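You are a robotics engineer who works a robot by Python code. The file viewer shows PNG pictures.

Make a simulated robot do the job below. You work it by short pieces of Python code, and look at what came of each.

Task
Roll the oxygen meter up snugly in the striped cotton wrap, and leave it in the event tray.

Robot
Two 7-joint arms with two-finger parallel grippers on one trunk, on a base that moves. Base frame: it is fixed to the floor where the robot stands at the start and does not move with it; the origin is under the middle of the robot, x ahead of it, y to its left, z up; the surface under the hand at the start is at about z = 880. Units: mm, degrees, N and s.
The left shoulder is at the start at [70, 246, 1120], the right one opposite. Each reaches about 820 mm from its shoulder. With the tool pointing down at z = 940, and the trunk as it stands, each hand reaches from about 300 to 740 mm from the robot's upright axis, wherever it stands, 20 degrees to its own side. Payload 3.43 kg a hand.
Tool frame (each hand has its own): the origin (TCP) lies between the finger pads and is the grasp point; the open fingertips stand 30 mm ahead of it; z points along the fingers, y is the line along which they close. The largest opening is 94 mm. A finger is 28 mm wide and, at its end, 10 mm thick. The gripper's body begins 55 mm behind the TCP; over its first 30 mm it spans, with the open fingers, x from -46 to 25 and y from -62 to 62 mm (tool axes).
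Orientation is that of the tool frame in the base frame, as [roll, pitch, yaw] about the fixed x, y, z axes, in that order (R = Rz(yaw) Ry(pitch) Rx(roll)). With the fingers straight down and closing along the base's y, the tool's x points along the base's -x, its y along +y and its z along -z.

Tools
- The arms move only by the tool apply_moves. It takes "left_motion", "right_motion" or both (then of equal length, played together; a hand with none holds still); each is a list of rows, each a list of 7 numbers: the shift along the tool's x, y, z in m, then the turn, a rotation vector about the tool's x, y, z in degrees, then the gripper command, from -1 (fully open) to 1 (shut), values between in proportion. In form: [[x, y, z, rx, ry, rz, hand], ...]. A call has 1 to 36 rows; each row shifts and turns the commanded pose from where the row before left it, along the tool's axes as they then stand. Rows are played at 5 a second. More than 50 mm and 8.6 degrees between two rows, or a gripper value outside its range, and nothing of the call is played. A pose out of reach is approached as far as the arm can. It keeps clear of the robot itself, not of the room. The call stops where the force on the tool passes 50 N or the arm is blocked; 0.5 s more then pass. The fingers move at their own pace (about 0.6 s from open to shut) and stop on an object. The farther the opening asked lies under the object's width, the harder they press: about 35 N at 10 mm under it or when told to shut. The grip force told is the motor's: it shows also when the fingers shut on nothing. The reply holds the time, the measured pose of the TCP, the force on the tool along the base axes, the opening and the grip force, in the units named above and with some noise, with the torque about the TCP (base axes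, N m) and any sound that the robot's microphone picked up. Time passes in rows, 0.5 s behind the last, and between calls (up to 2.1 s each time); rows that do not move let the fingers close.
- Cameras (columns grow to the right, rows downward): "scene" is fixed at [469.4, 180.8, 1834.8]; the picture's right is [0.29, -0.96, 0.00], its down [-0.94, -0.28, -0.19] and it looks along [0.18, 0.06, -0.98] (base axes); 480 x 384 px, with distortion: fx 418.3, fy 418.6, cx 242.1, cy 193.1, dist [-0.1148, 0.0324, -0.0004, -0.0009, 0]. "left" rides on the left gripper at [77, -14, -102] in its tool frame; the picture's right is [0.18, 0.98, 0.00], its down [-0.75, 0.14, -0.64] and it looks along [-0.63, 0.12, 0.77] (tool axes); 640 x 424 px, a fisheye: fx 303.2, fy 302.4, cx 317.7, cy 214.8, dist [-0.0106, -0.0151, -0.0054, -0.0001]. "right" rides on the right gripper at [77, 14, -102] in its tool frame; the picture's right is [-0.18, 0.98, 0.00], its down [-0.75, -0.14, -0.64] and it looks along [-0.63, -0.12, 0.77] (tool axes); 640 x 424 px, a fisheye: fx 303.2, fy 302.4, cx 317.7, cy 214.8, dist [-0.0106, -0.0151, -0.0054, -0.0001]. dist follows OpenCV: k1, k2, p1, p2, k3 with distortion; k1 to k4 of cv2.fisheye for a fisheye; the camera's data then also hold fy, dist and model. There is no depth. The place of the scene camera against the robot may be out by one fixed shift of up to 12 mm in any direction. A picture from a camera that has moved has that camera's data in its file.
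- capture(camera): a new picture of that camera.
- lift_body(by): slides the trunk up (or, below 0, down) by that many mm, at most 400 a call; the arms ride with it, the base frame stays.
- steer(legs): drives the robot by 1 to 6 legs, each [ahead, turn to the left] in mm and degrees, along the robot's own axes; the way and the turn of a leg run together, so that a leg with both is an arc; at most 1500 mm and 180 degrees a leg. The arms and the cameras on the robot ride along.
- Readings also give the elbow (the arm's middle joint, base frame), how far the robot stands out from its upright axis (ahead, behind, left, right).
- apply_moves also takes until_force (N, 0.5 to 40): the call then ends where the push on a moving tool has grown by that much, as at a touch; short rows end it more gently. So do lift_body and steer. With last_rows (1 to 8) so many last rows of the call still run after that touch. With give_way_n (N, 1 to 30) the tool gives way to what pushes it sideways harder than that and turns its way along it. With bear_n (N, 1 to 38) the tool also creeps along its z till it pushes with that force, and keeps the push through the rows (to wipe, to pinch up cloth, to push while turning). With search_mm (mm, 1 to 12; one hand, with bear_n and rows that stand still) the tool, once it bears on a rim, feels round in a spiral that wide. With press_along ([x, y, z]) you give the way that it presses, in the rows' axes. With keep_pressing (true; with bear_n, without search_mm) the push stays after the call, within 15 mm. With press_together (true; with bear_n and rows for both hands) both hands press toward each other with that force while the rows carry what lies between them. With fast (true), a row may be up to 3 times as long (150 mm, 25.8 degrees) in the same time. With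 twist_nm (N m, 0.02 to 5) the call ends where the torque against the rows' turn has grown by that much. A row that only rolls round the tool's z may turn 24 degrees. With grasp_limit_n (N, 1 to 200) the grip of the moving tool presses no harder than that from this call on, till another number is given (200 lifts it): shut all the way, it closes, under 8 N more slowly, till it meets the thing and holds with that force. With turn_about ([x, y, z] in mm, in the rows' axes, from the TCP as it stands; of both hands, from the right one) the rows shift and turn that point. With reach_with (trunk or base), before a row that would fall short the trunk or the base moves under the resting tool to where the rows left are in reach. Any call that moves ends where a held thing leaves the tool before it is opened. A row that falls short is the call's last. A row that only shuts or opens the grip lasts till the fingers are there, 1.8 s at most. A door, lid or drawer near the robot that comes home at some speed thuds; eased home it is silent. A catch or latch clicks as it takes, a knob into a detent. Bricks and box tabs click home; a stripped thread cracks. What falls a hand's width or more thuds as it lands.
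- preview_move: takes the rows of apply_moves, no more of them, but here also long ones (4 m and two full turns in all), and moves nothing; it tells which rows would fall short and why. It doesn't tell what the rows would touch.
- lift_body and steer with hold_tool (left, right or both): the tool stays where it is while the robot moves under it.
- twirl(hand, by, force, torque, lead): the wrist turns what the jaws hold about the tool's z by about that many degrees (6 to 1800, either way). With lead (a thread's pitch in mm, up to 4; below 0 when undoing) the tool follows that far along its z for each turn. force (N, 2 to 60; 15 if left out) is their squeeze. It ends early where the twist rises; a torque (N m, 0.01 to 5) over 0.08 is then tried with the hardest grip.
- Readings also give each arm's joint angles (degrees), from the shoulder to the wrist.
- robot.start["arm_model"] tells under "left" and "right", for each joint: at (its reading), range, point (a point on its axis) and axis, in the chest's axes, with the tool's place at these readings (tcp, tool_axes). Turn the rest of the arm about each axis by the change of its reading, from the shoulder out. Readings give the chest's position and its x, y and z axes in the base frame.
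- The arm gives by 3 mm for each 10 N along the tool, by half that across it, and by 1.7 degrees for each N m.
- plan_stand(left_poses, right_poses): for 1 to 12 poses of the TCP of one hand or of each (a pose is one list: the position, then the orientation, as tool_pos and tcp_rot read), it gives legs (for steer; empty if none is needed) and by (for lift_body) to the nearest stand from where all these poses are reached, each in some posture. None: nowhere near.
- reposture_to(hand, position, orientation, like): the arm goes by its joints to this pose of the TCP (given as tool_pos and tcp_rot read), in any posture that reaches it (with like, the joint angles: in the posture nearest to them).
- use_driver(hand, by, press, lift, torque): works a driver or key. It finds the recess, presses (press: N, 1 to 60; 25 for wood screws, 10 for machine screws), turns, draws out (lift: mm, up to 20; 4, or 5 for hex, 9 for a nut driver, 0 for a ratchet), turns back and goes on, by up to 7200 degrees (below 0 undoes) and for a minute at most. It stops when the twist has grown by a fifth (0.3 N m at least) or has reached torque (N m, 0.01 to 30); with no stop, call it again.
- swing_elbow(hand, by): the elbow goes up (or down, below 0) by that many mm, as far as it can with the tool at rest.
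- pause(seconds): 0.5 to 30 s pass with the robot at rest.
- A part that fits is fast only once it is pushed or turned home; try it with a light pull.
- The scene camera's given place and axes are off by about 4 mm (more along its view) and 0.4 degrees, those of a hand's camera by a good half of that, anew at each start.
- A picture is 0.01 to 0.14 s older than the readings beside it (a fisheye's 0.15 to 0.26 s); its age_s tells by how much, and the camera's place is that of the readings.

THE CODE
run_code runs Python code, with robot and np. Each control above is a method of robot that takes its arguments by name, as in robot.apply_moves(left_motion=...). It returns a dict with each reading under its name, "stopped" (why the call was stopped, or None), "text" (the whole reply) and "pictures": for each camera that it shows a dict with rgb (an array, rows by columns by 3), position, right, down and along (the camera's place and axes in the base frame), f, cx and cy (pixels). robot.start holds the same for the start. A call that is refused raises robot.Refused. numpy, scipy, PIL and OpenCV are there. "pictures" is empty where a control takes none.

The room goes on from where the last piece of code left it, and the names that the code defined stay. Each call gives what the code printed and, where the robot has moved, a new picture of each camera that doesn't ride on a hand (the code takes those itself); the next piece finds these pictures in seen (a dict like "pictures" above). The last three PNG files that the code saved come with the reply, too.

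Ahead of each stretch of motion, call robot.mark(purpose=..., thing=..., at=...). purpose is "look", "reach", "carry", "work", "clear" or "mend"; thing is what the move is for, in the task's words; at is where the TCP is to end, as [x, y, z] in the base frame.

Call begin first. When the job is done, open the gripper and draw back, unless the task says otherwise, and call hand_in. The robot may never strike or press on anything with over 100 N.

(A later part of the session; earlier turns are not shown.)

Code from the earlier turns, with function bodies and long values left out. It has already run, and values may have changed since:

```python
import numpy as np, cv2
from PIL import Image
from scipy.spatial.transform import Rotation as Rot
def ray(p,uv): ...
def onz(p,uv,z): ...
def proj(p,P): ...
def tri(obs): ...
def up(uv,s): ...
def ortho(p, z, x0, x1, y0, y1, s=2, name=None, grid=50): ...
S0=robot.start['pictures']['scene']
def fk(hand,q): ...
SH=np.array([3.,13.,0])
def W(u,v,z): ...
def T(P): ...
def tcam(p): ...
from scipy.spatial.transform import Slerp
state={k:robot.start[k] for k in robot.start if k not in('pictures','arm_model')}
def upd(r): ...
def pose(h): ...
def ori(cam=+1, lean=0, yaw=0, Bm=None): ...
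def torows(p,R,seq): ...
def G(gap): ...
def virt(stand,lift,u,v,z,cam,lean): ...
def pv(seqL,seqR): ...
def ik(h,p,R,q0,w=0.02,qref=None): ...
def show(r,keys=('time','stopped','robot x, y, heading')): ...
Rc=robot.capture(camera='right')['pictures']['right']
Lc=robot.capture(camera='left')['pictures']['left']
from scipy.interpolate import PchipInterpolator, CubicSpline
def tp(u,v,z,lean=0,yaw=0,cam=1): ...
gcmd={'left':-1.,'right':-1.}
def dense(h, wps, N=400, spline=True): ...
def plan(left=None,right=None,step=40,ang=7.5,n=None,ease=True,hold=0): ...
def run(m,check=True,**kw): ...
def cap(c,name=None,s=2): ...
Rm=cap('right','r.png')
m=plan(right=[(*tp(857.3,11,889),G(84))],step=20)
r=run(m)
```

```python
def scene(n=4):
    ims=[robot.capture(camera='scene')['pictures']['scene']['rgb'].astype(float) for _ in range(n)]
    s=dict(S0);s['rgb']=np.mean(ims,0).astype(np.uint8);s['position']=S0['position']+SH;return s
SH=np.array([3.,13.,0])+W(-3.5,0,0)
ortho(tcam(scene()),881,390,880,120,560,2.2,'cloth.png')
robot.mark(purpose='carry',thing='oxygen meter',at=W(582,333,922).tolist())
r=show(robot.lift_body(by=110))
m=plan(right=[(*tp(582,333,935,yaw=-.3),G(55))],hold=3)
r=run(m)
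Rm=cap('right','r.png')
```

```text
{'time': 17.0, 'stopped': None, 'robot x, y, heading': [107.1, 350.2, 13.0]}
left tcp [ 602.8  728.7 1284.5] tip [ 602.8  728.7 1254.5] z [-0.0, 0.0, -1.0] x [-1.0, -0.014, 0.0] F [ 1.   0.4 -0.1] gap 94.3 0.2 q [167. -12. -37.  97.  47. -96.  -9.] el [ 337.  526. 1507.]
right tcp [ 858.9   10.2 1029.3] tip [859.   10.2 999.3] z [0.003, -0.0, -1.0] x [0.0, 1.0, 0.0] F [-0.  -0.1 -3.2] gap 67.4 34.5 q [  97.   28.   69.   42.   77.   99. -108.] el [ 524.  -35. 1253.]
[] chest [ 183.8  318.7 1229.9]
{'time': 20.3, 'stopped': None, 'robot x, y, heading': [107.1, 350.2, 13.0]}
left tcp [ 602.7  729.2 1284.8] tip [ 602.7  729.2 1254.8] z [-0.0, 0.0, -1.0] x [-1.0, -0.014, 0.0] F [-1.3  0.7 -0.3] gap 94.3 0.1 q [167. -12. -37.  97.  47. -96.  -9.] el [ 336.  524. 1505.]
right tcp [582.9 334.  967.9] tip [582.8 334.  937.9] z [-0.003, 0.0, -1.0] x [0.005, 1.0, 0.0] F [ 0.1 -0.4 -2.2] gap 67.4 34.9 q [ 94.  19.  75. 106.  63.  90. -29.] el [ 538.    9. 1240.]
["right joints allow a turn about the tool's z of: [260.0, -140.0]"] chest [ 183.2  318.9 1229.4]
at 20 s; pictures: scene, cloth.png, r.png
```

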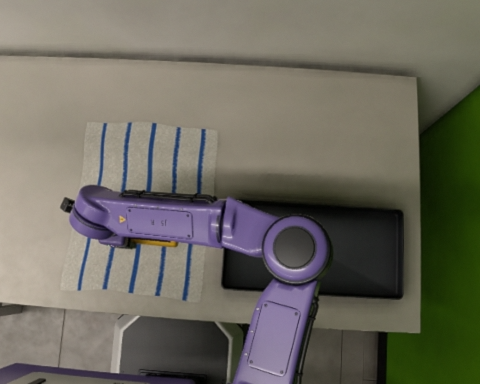

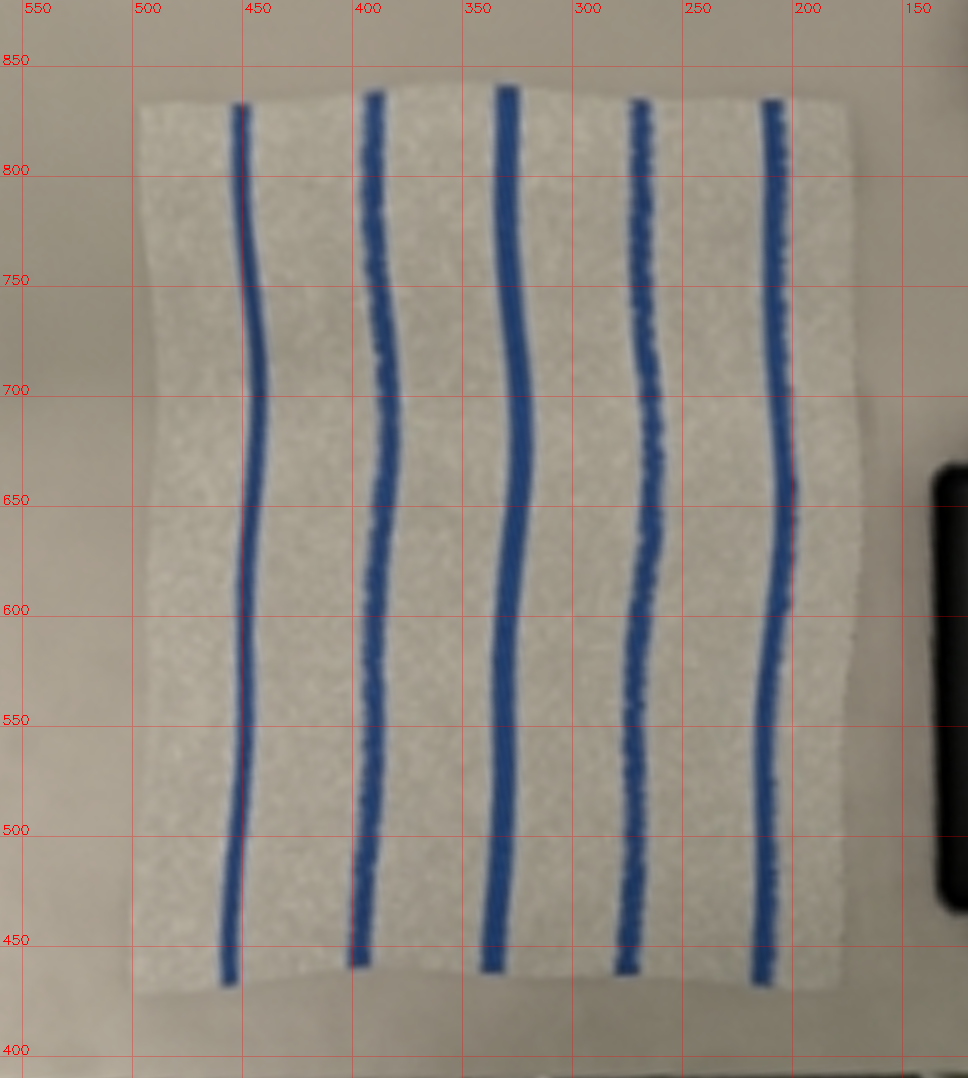

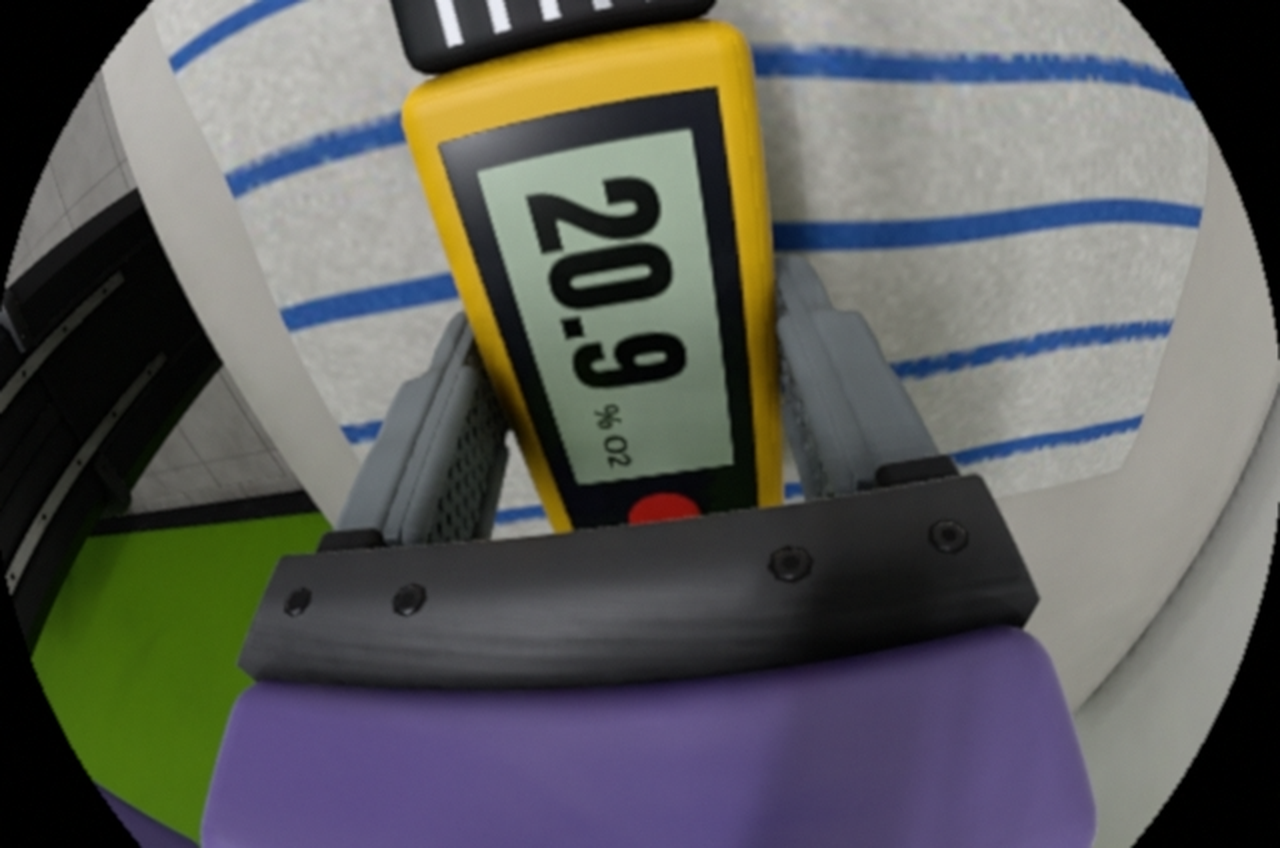

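```python
ortho(tcam(Rm),881,400,880,150,470,2,'o_r.png')
m=plan(right=[(*tp(581.5,333,900,yaw=-.3),G(55))],step=20)
r=run(m)
m=plan(right=[(*tp(581.5,333,886,yaw=-.3),G(55))],step=2,ease=False)
r=run(m,until_force=3)
Rm=cap('right','r.png')
```

```text
{'time': 21.6, 'stopped': None, 'robot x, y, heading': [107.1, 350.2, 13.0]}
left tcp [ 602.8  729.2 1284.8] tip [ 602.8  729.2 1254.8] z [-0.0, 0.0, -1.0] x [-1.0, -0.014, 0.0] F [0.4 0.  0.1] gap 94.3 0.0 q [167. -12. -37.  97.  47. -96.  -9.] el [ 336.  524. 1505.]
right tcp [581.3 331.4 929.5] tip [581.5 331.4 899.5] z [0.005, -0.0, -1.0] x [0.007, 1.0, 0.0] F [-0.2 -0.4 -2.1] gap 67.4 35.3 q [ 90.  18.  72. 105.  60.  86. -26.] el [ 542.   14. 1221.]
["right joints allow a turn about the tool's z of: [270.0, -150.0]"] chest [ 183.4  319.  1229.4]
{'time': 23.3, 'stopped': "stopped in row 6 (right hand): the force on the tool changed by as much as was asked; the commanded pose now lies on the row's line, as far along as the tool got", 'robot x, y, heading': [107.1, 350.2, 13.0]}
left tcp [ 602.7  729.2 1285.4] tip [ 602.7  729.2 1255.4] z [-0.0, 0.0, -1.0] x [-1.0, -0.014, 0.0] F [-0.7  0.1  0.2] gap 94.3 0.1 q [167. -12. -37.  97.  47. -96.  -9.] el [ 336.  524. 1505.]
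right tcp [581.2 332.3 920.2] tip [581.4 332.3 890.2] z [0.005, -0.0, -1.0] x [0.005, 1.0, -0.0] F [-0.2  0.2 -2.4] gap 67.4 34.8 q [ 89.  18.  72. 104.  60.  86. -26.] el [ 539.   17. 1218.]
["right joints allow a turn about the tool's z of: [280.0, -150.0]", "stopped in row 6 (right hand): the force on the tool changed by as much as was asked; the commanded pose now lies on the row's line, as far along as the tool got"] chest [ 183.4  319.1 1229.3]
at 23 s; pictures: scene, o_r.png, r.png
```

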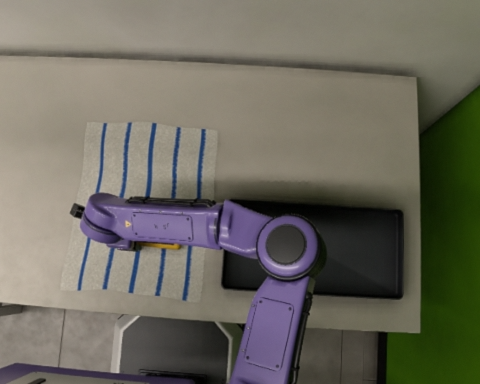

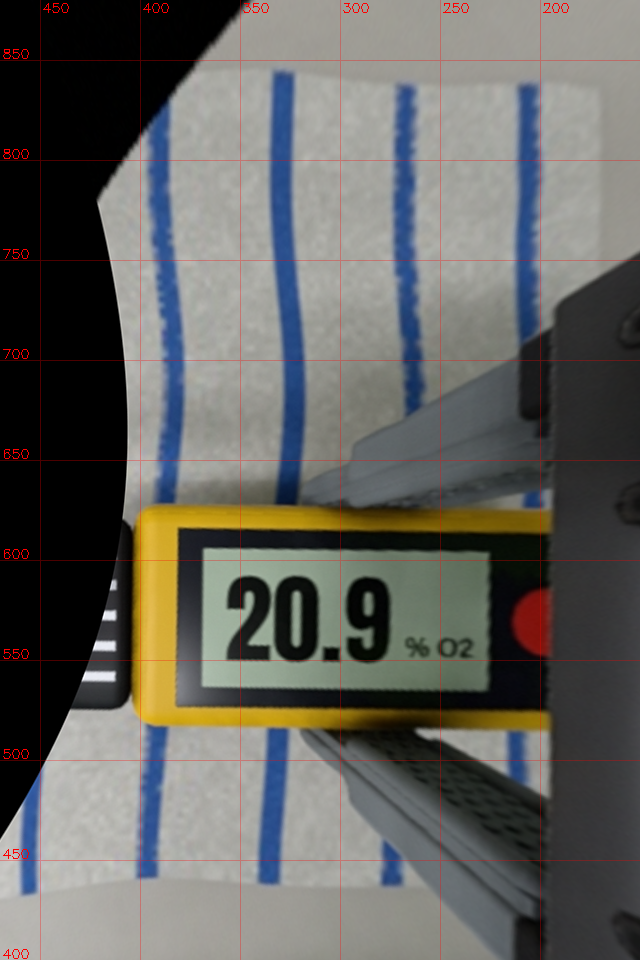

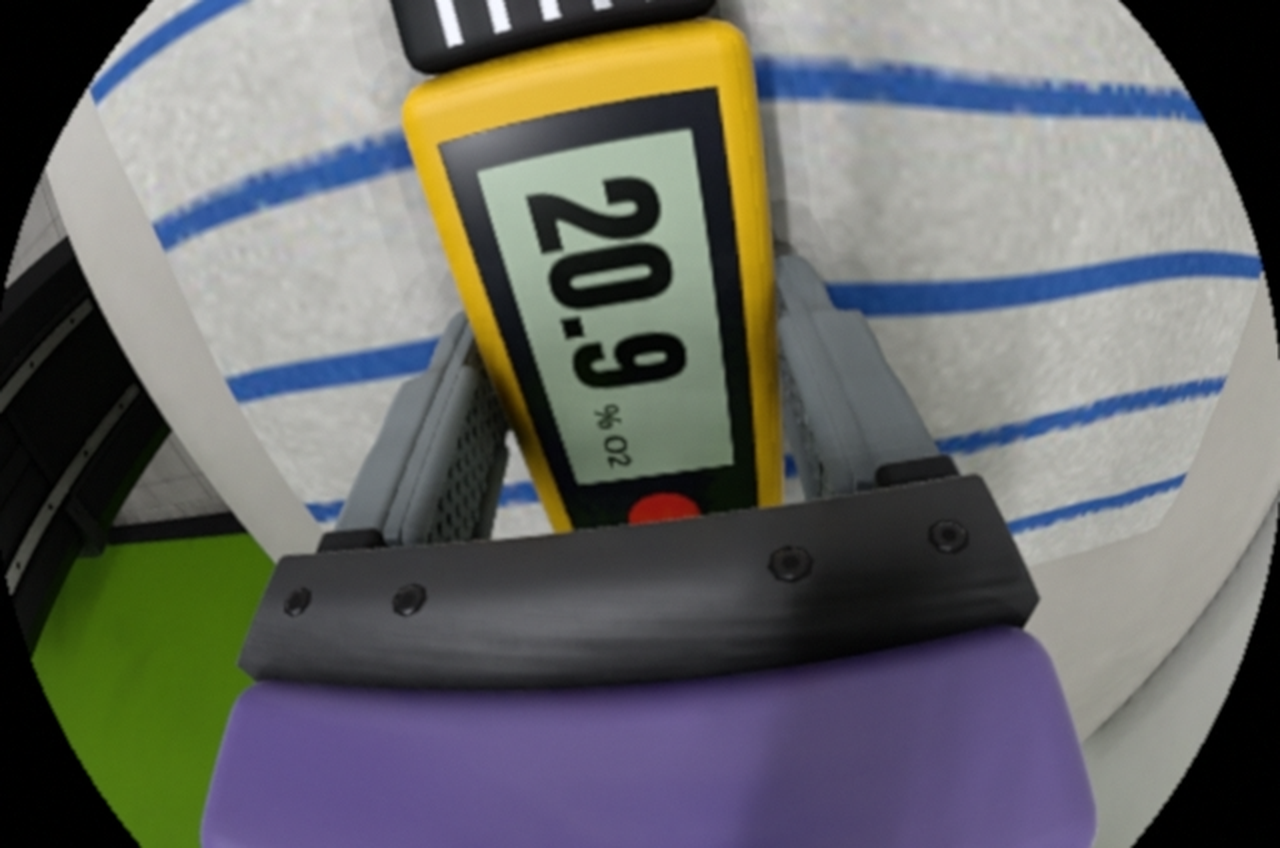

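```python
robot.mark(purpose='clear',thing='oxygen meter',at=W(581,332,965).tolist())
m=plan(right=[(*tp(581.4,332.3,890.2,yaw=-.3),G(86)),(*tp(581.4,332.3,892,yaw=-.3),G(86))],n=1)
m={'right_motion':[[0,0,0,0,0,0,G(86)]]}
r=run(m)
robot.mark(purpose='reach',thing='striped cotton wrap, near edge',at=W(462,244,910).tolist())
m=plan(right=[(*tp(581,332,925),G(86)),(*tp(550,310,955),G(80)),(*tp(462,244,925),G(36))],step=30)
r=run(m)
pL,RL=tp(462,426,950)
cp=np.array(state['chest position']);CA=np.array(state['chest axes'])
q,e,el=ik('left',CA@(pL-cp),CA@RL,[108,42,62,138,-70,-85,28]);print(q,e,T(CA.T@el+cp))
q0=np.array(state['left_joint angles'])
for s in np.linspace(0,1,9):
    p,R,pts=fk('left',q0+(q-q0)*s);print(T(CA.T@p+cp),T(CA.T@pts[3]+cp),np.round(T(CA.T@R[:,2]),2).tolist())
Rm=cap('right','r.png')
```

```text
{'time': 24.0, 'stopped': None, 'robot x, y, heading': [107.1, 350.2, 13.0]}
left tcp [ 602.3  729.1 1285.6] tip [ 602.3  729.1 1255.6] z [-0.0, 0.0, -1.0] x [-1.0, -0.014, 0.0] F [-0.2  0.1  0.8] gap 94.3 0.0 q [167. -12. -37.  97.  47. -96.  -9.] el [ 336.  524. 1505.]
right tcp [581.6 332.5 920.3] tip [581.5 332.6 890.3] z [-0.002, 0.002, -1.0] x [0.007, 1.0, 0.002] F [ 0.6 -0.1  0.2] gap 85.8 0.1 q [ 89.  18.  72. 104.  60.  86. -26.] el [ 539.   17. 1218.]
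["right joints allow a turn about the tool's z of: [280.0, -150.0]"] chest [ 183.   319.  1229.4]
{'time': 26.2, 'stopped': None, 'robot x, y, heading': [107.1, 350.2, 13.0]}
left tcp [ 602.2  729.  1285.7] tip [ 602.2  729.  1255.7] z [-0.0, 0.0, -1.0] x [-1.0, -0.014, 0.0] F [-0.1 -0.1  0. ] gap 94.3 0.0 q [167. -12. -37.  97.  47. -96.  -9.] el [ 336.  524. 1505.]
right tcp [460.3 241.3 957.2] tip [460.4 241.3 927.2] z [0.003, 0.0, -1.0] x [-0.002, 1.0, 0.0] F [-0.3  0.4  0.2] gap 35.7 0.1 q [ 96.  37.  67. 139.  53.  88. -12.] el [ 505.  -76. 1246.]
["right joints allow a turn about the tool's z of: [250.0, -170.0]"] chest [ 182.9  318.9 1229.4]
[108.7  39.7  61.3 141.  -69.8 -81.5  30.5] 4.823964241678113 [ 477.5  734.9 1292.8]
[ 602.9  728.2 1284.6] [ 338.5  523.4 1503.1] [-0.0, 0.0, -1.0]
[ 582.1  704.1 1180.6] [ 375.8  551.4 1491. ] [-0.34, 0.02, -0.94]
[ 548.   676.3 1102.3] [ 409.3  578.8 1472.1] [-0.57, 0.12, -0.81]
[ 513.2  646.7 1045.2] [ 437.5  605.7 1447.6] [-0.66, 0.26, -0.7]
[ 484.9  613.5 1003.4] [ 459.6  632.2 1419.2] [-0.63, 0.39, -0.67]
[465.5 573.8 973.8] [ 474.9  658.4 1388. ] [-0.52, 0.44, -0.73]
[455.7 526.3 957.6] [ 483.1  684.3 1355.6] [-0.37, 0.39, -0.84]
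[455.7 474.  958.3] [ 483.9  709.8 1323.4] [-0.2, 0.24, -0.95]
[465.4 423.8 979.1] [ 477.5  734.9 1292.8] [-0.01, 0.0, -1.0]
at 26 s; pictures: scene, r.png
```

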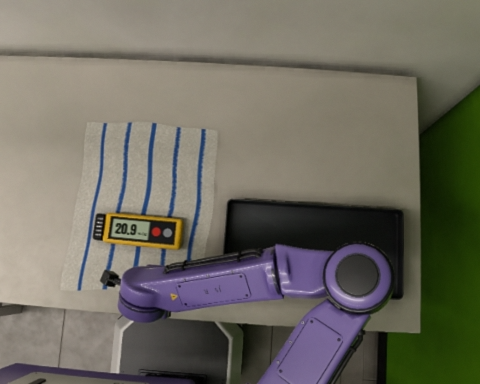

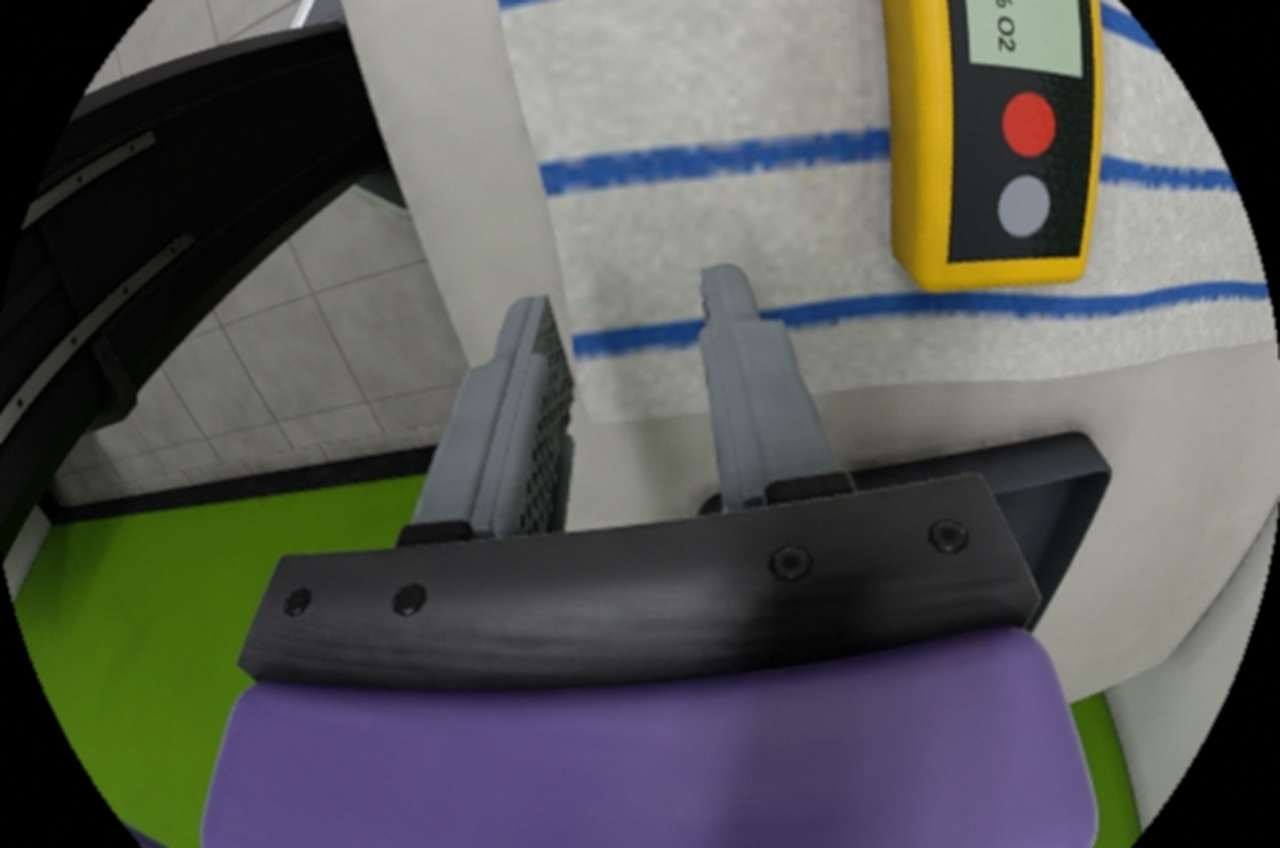

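```python
pL,RL=tp(505,450,985)
q,e,el=ik('left',CA@(pL-cp),CA@RL,[108,42,62,132,-66,-85,24]);print(q,e,T(CA.T@el+cp))
for s in np.linspace(0,1,9):
    p,R,pts=fk('left',q0+(q-q0)*s);print(T(CA.T@p+cp),end=' ')
robot.mark(purpose='reach',thing='striped cotton wrap, near edge',at=W(462,424,910).tolist())
r=show(robot.reposture_to(hand='left',position=pL.tolist(),orientation=Rot.from_matrix(RL).as_euler('xyz',degrees=True).tolist(),like=q.tolist()))
Lm=cap('left','l.png')
ortho(tcam(Lm),881,380,700,280,560,3,'o_l.png',grid=20);ortho(tcam(Rm),881,380,700,150,400,3,'o_r.png',grid=20);
```

```text
[112.4  48.2  64.3 138.  -60.8 -87.3  20.5] 0.0015705821988200354 [ 447.6  767.3 1298.7]
[ 602.9  728.2 1284.6] [ 584.1  700.5 1182.2] [ 552.   668.  1106.4] [ 519.1  634.3 1053.3] [ 493.2  599.4 1017.2] [478.1 561.9 994.6] [475.2 521.8 985.5] [484.5 482.4 991.8] [ 505.  450. 1015.] {'time': 29.3, 'stopped': None, 'robot x, y, heading': [107.1, 350.2, 13.0]}
left tcp [ 505.3  449.9 1014.7] tip [505.3 449.9 984.7] z [-0.0, -0.0, -1.0] x [-0.003, 1.0, 0.0] F [-0.2 -0.3 -0.7] gap 94.3 0.1 q [117.  47.  60. 138. -60. -84.  19.] el [ 444.  764. 1316.]
right tcp [460.3 241.3 957.4] tip [460.4 241.3 927.4] z [0.003, 0.0, -1.0] x [-0.002, 1.0, 0.0] F [-0.3  0.4 -0.7] gap 35.7 0.0 q [ 96.  38.  68. 139.  52.  89. -13.] el [ 505.  -76. 1244.]
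[] chest [ 182.5  318.7 1227.1]
at 29 s; pictures: scene, l.png, o_l.png, o_r.png
```

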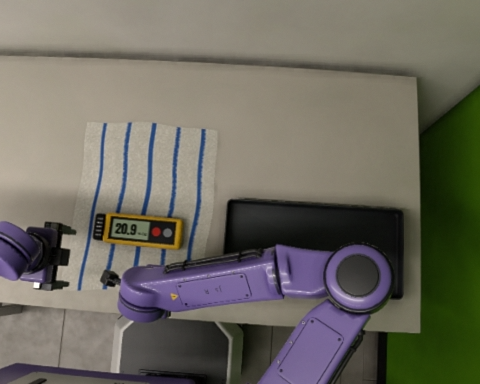

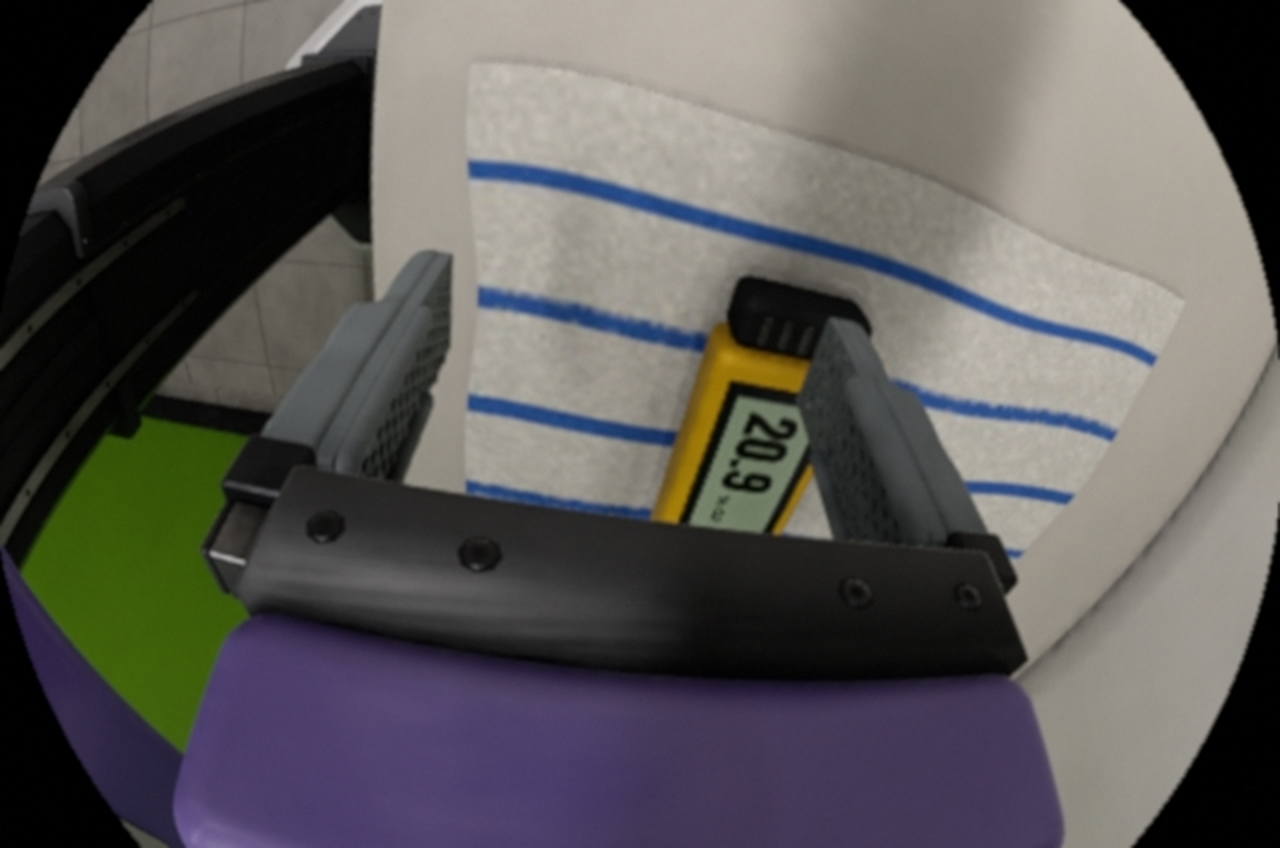

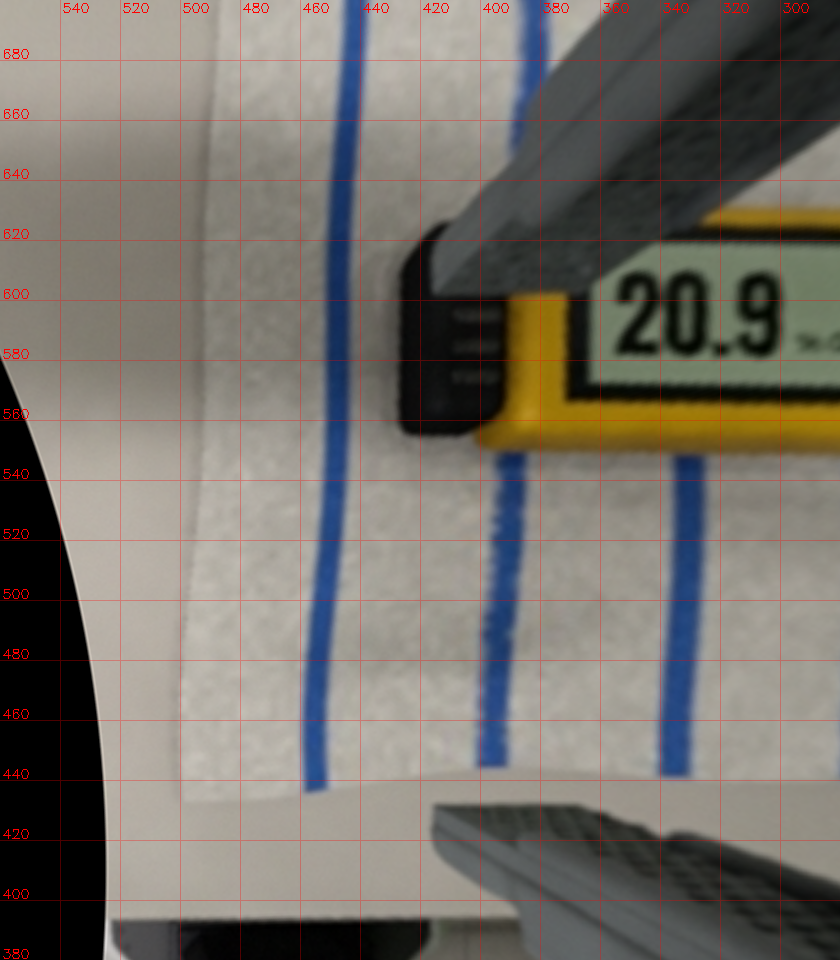

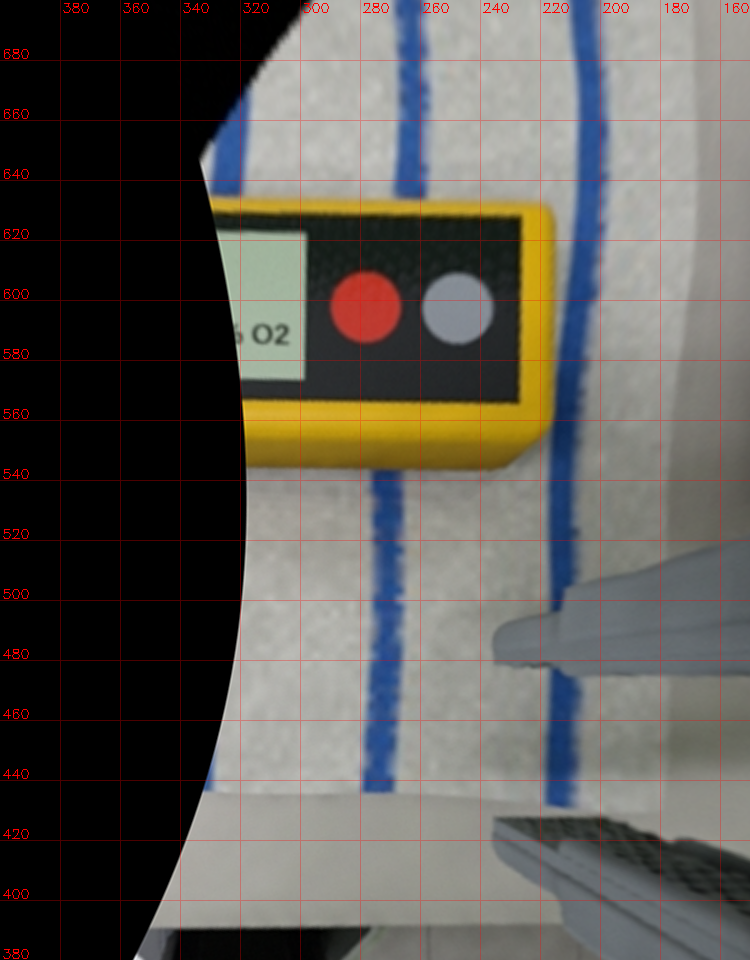

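```python
gcmd['left']=-1.
# look ahead: is the first fold in reach?
sl=[];sr=[]
for u,z,l in[(462,884,0),(480,881,0),(505,930,10),(547,947,28),(585,928,52),(640,935,52),(760,960,10),(800,884,0)]:
    sl.append((*tp(u+3,424,z,l),0));sr.append((*tp(u,244,z,l),0))
print(pv(sl,sr))
m=plan(left=[(*tp(470,428,920),G(40)),(*tp(464,424,886),G(35))],right=[(*tp(460,244,900),G(35)),(*tp(460,244,886),G(35))],step=22)
r=run(m)
Lm=cap('left','l.png');Rm=cap('right','r.png')
```

```text
every row is in reach
{'time': 31.6, 'stopped': None, 'robot x, y, heading': [107.1, 350.2, 13.0]}
left tcp [462.1 426.5 915.1] tip [462.1 426.6 885.1] z [0.0, 0.003, -1.0] x [0.007, 1.0, 0.003] F [-0.1  0.  -0.1] gap 35.0 0.1 q [102.  36.  54. 138. -85. -75.  32.] el [ 495.  721. 1264.]
right tcp [458.3 248.  915.5] tip [458.4 247.9 885.5] z [0.003, -0.002, -1.0] x [-0.002, 1.0, -0.002] F [0.3 0.3 0.2] gap 35.7 0.1 q [ 91.  34.  64. 135.  46.  85. -10.] el [ 513.  -62. 1220.]
["left joints allow a turn about the tool's z of: [200.0, -140.0]", "right joints allow a turn about the tool's z of: [260.0, -180.0]"] chest [ 181.9  317.9 1229.1]
at 32 s; pictures: scene, l.png, r.png
```

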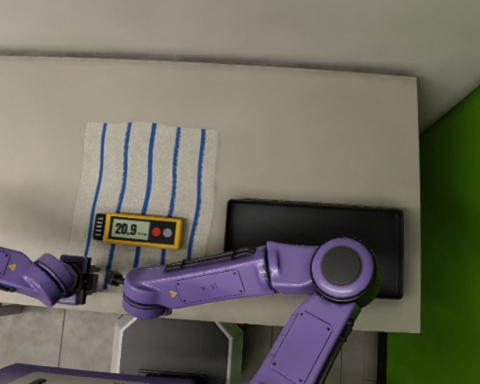

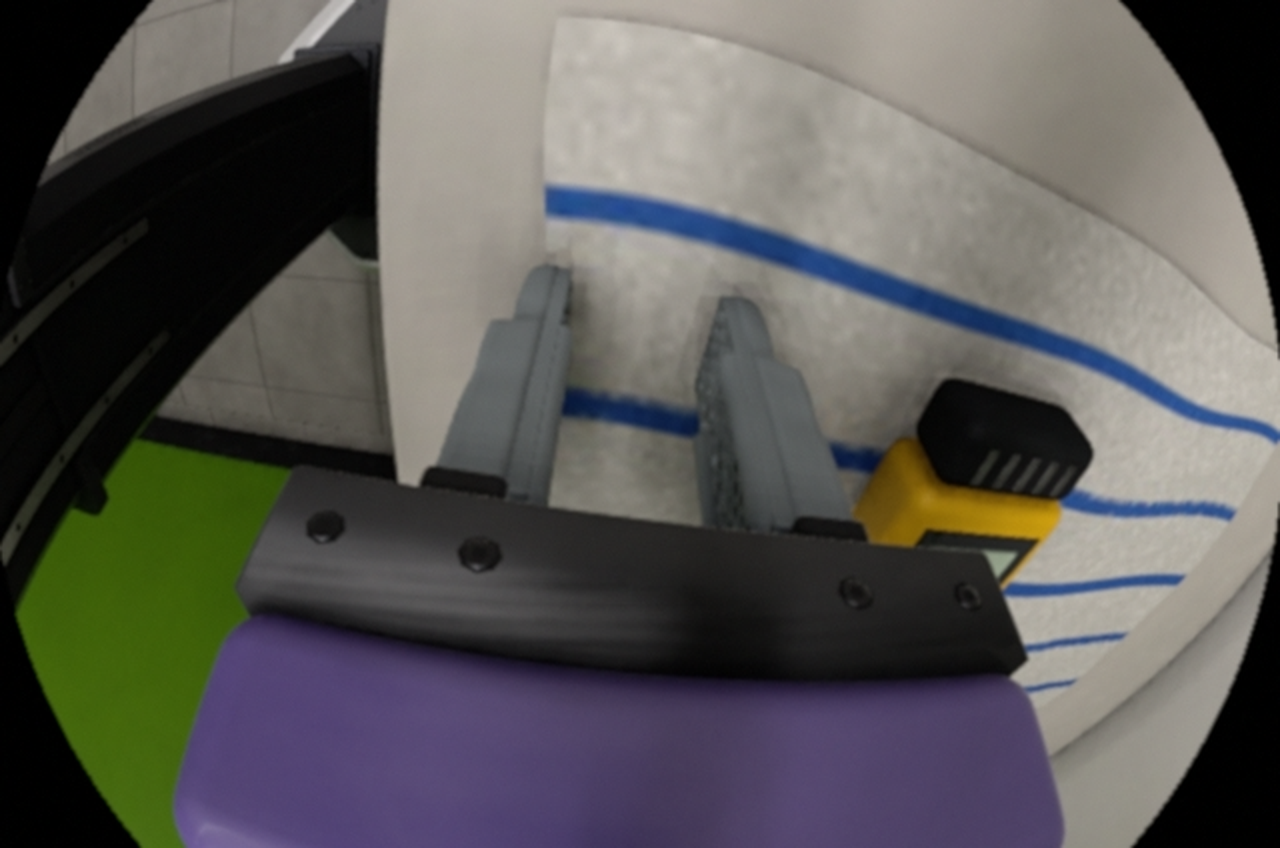

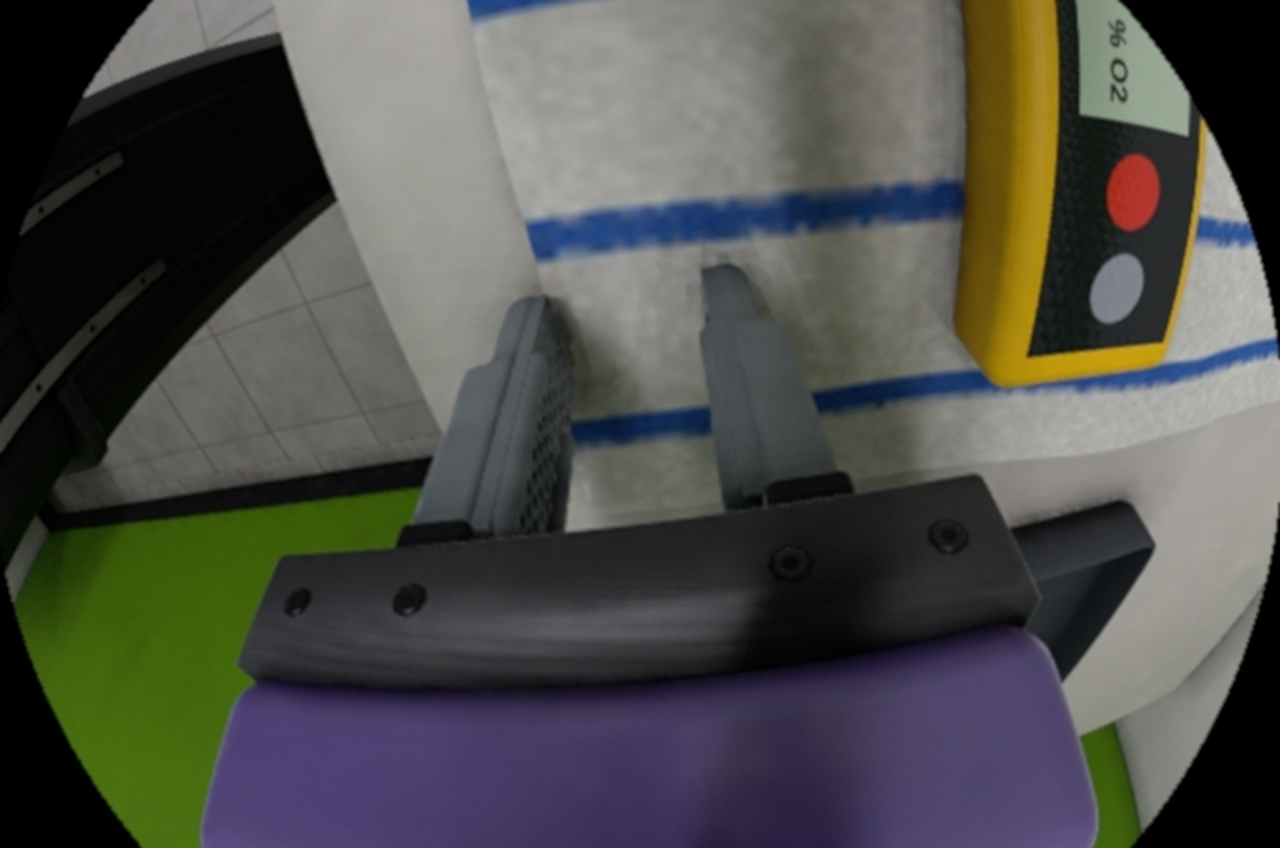

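```python
robot.mark(purpose='work',thing='striped cotton wrap, pinch the near edge',at=W(478,246,910).tolist())
def pinch_rows(d0,sgn,g0=35,n=5,wait=5):
    rows=[[0,d0/1000,.001,0,0,0,G(g0)]]+[[0,0,0,0,0,0,G(g0)]]*wait
    for i in range(1,n+1): rows.append([0,sgn*(g0-4)/2/n/1000,0,0,0,0,G(g0*(1-i/n))])
    return rows+[[0,0,0,0,0,0,1.]]*2
m={'left_motion':pinch_rows(2,1),'right_motion':pinch_rows(3.5,1)}
r=run(m,check=False,bear_n=6)
Lm=cap('left','l.png');Rm=cap('right','r.png')
```

```text
{'time': 34.4, 'stopped': None, 'robot x, y, heading': [107.1, 350.2, 13.0]}
left tcp [477.9 425.8 911.7] tip [477.7 425.7 881.7] z [-0.005, -0.002, -1.0] x [0.007, 1.0, -0.002] F [-0.9 -1.   6.4] gap 2.3 17.3 q [102.  36.  54. 134. -84. -73.  28.] el [ 493.  720. 1263.]
right tcp [478.1 248.6 912.6] tip [478.  248.8 882.6] z [-0.005, 0.005, -1.0] x [0.002, 1.0, 0.005] F [-1.7  0.3  5.5] gap 6.6 30.6 q [ 91.  35.  64. 132.  49.  84. -13.] el [ 512.  -62. 1220.]
["left joints allow a turn about the tool's z of: [200.0, -140.0]", "right joints allow a turn about the tool's z of: [270.0, -180.0]"] chest [ 181.7  319.2 1227.8]
at 35 s; pictures: scene, l.png, r.png
```

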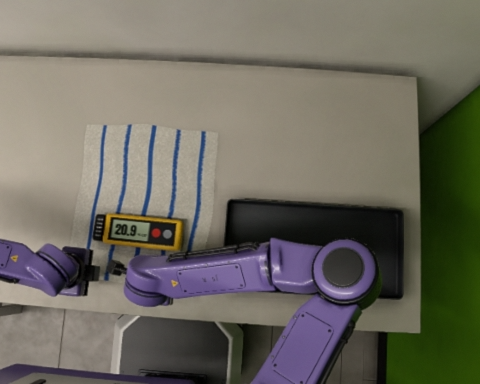

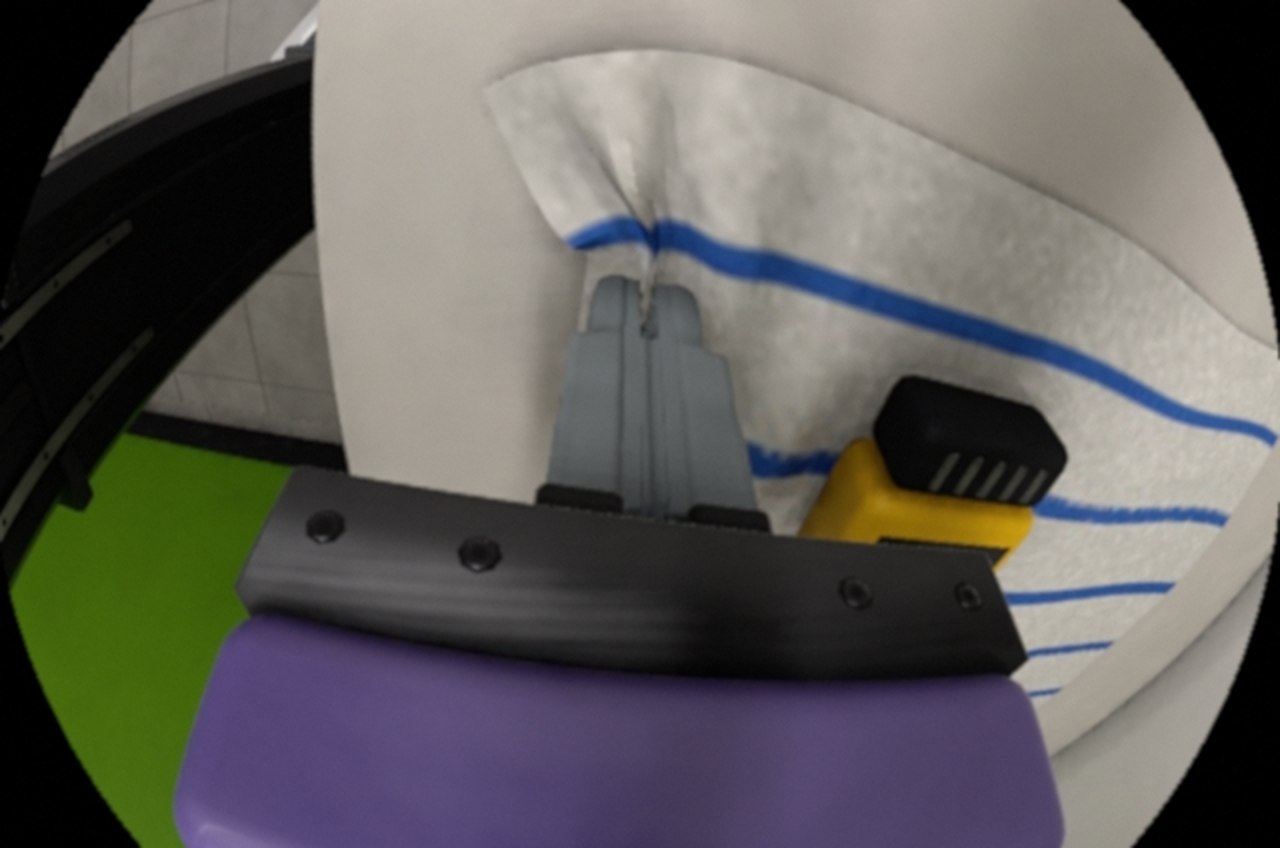

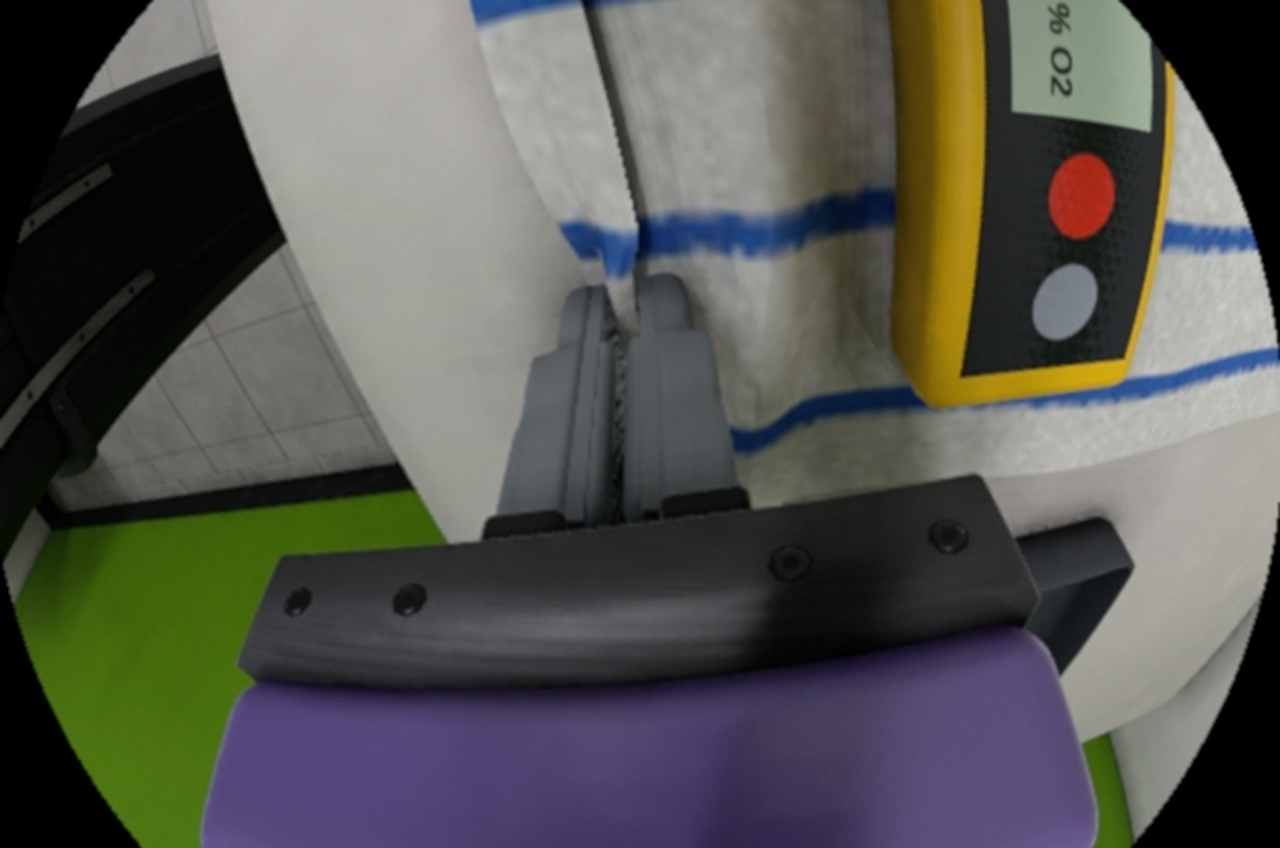

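```python
sc=scene()
ortho(tcam(sc),882,390,880,120,560,2.2,'cloth.png')
def crop(p,x0,y0,x1,y1,s,name): 
    im=Image.fromarray(p['rgb'][y0:y1,x0:x1]).resize(((x1-x0)*s,(y1-y0)*s),Image.LANCZOS);im.save(name);return im
ortho(tcam(Rm),914,430,660,150,340,4,'o_r.png',grid=20)
ortho(tcam(Lm),882,420,700,330,520,4,'o_l.png',grid=20);
```

```text
at 35 s; pictures: cloth.png, o_r.png, o_l.png
```

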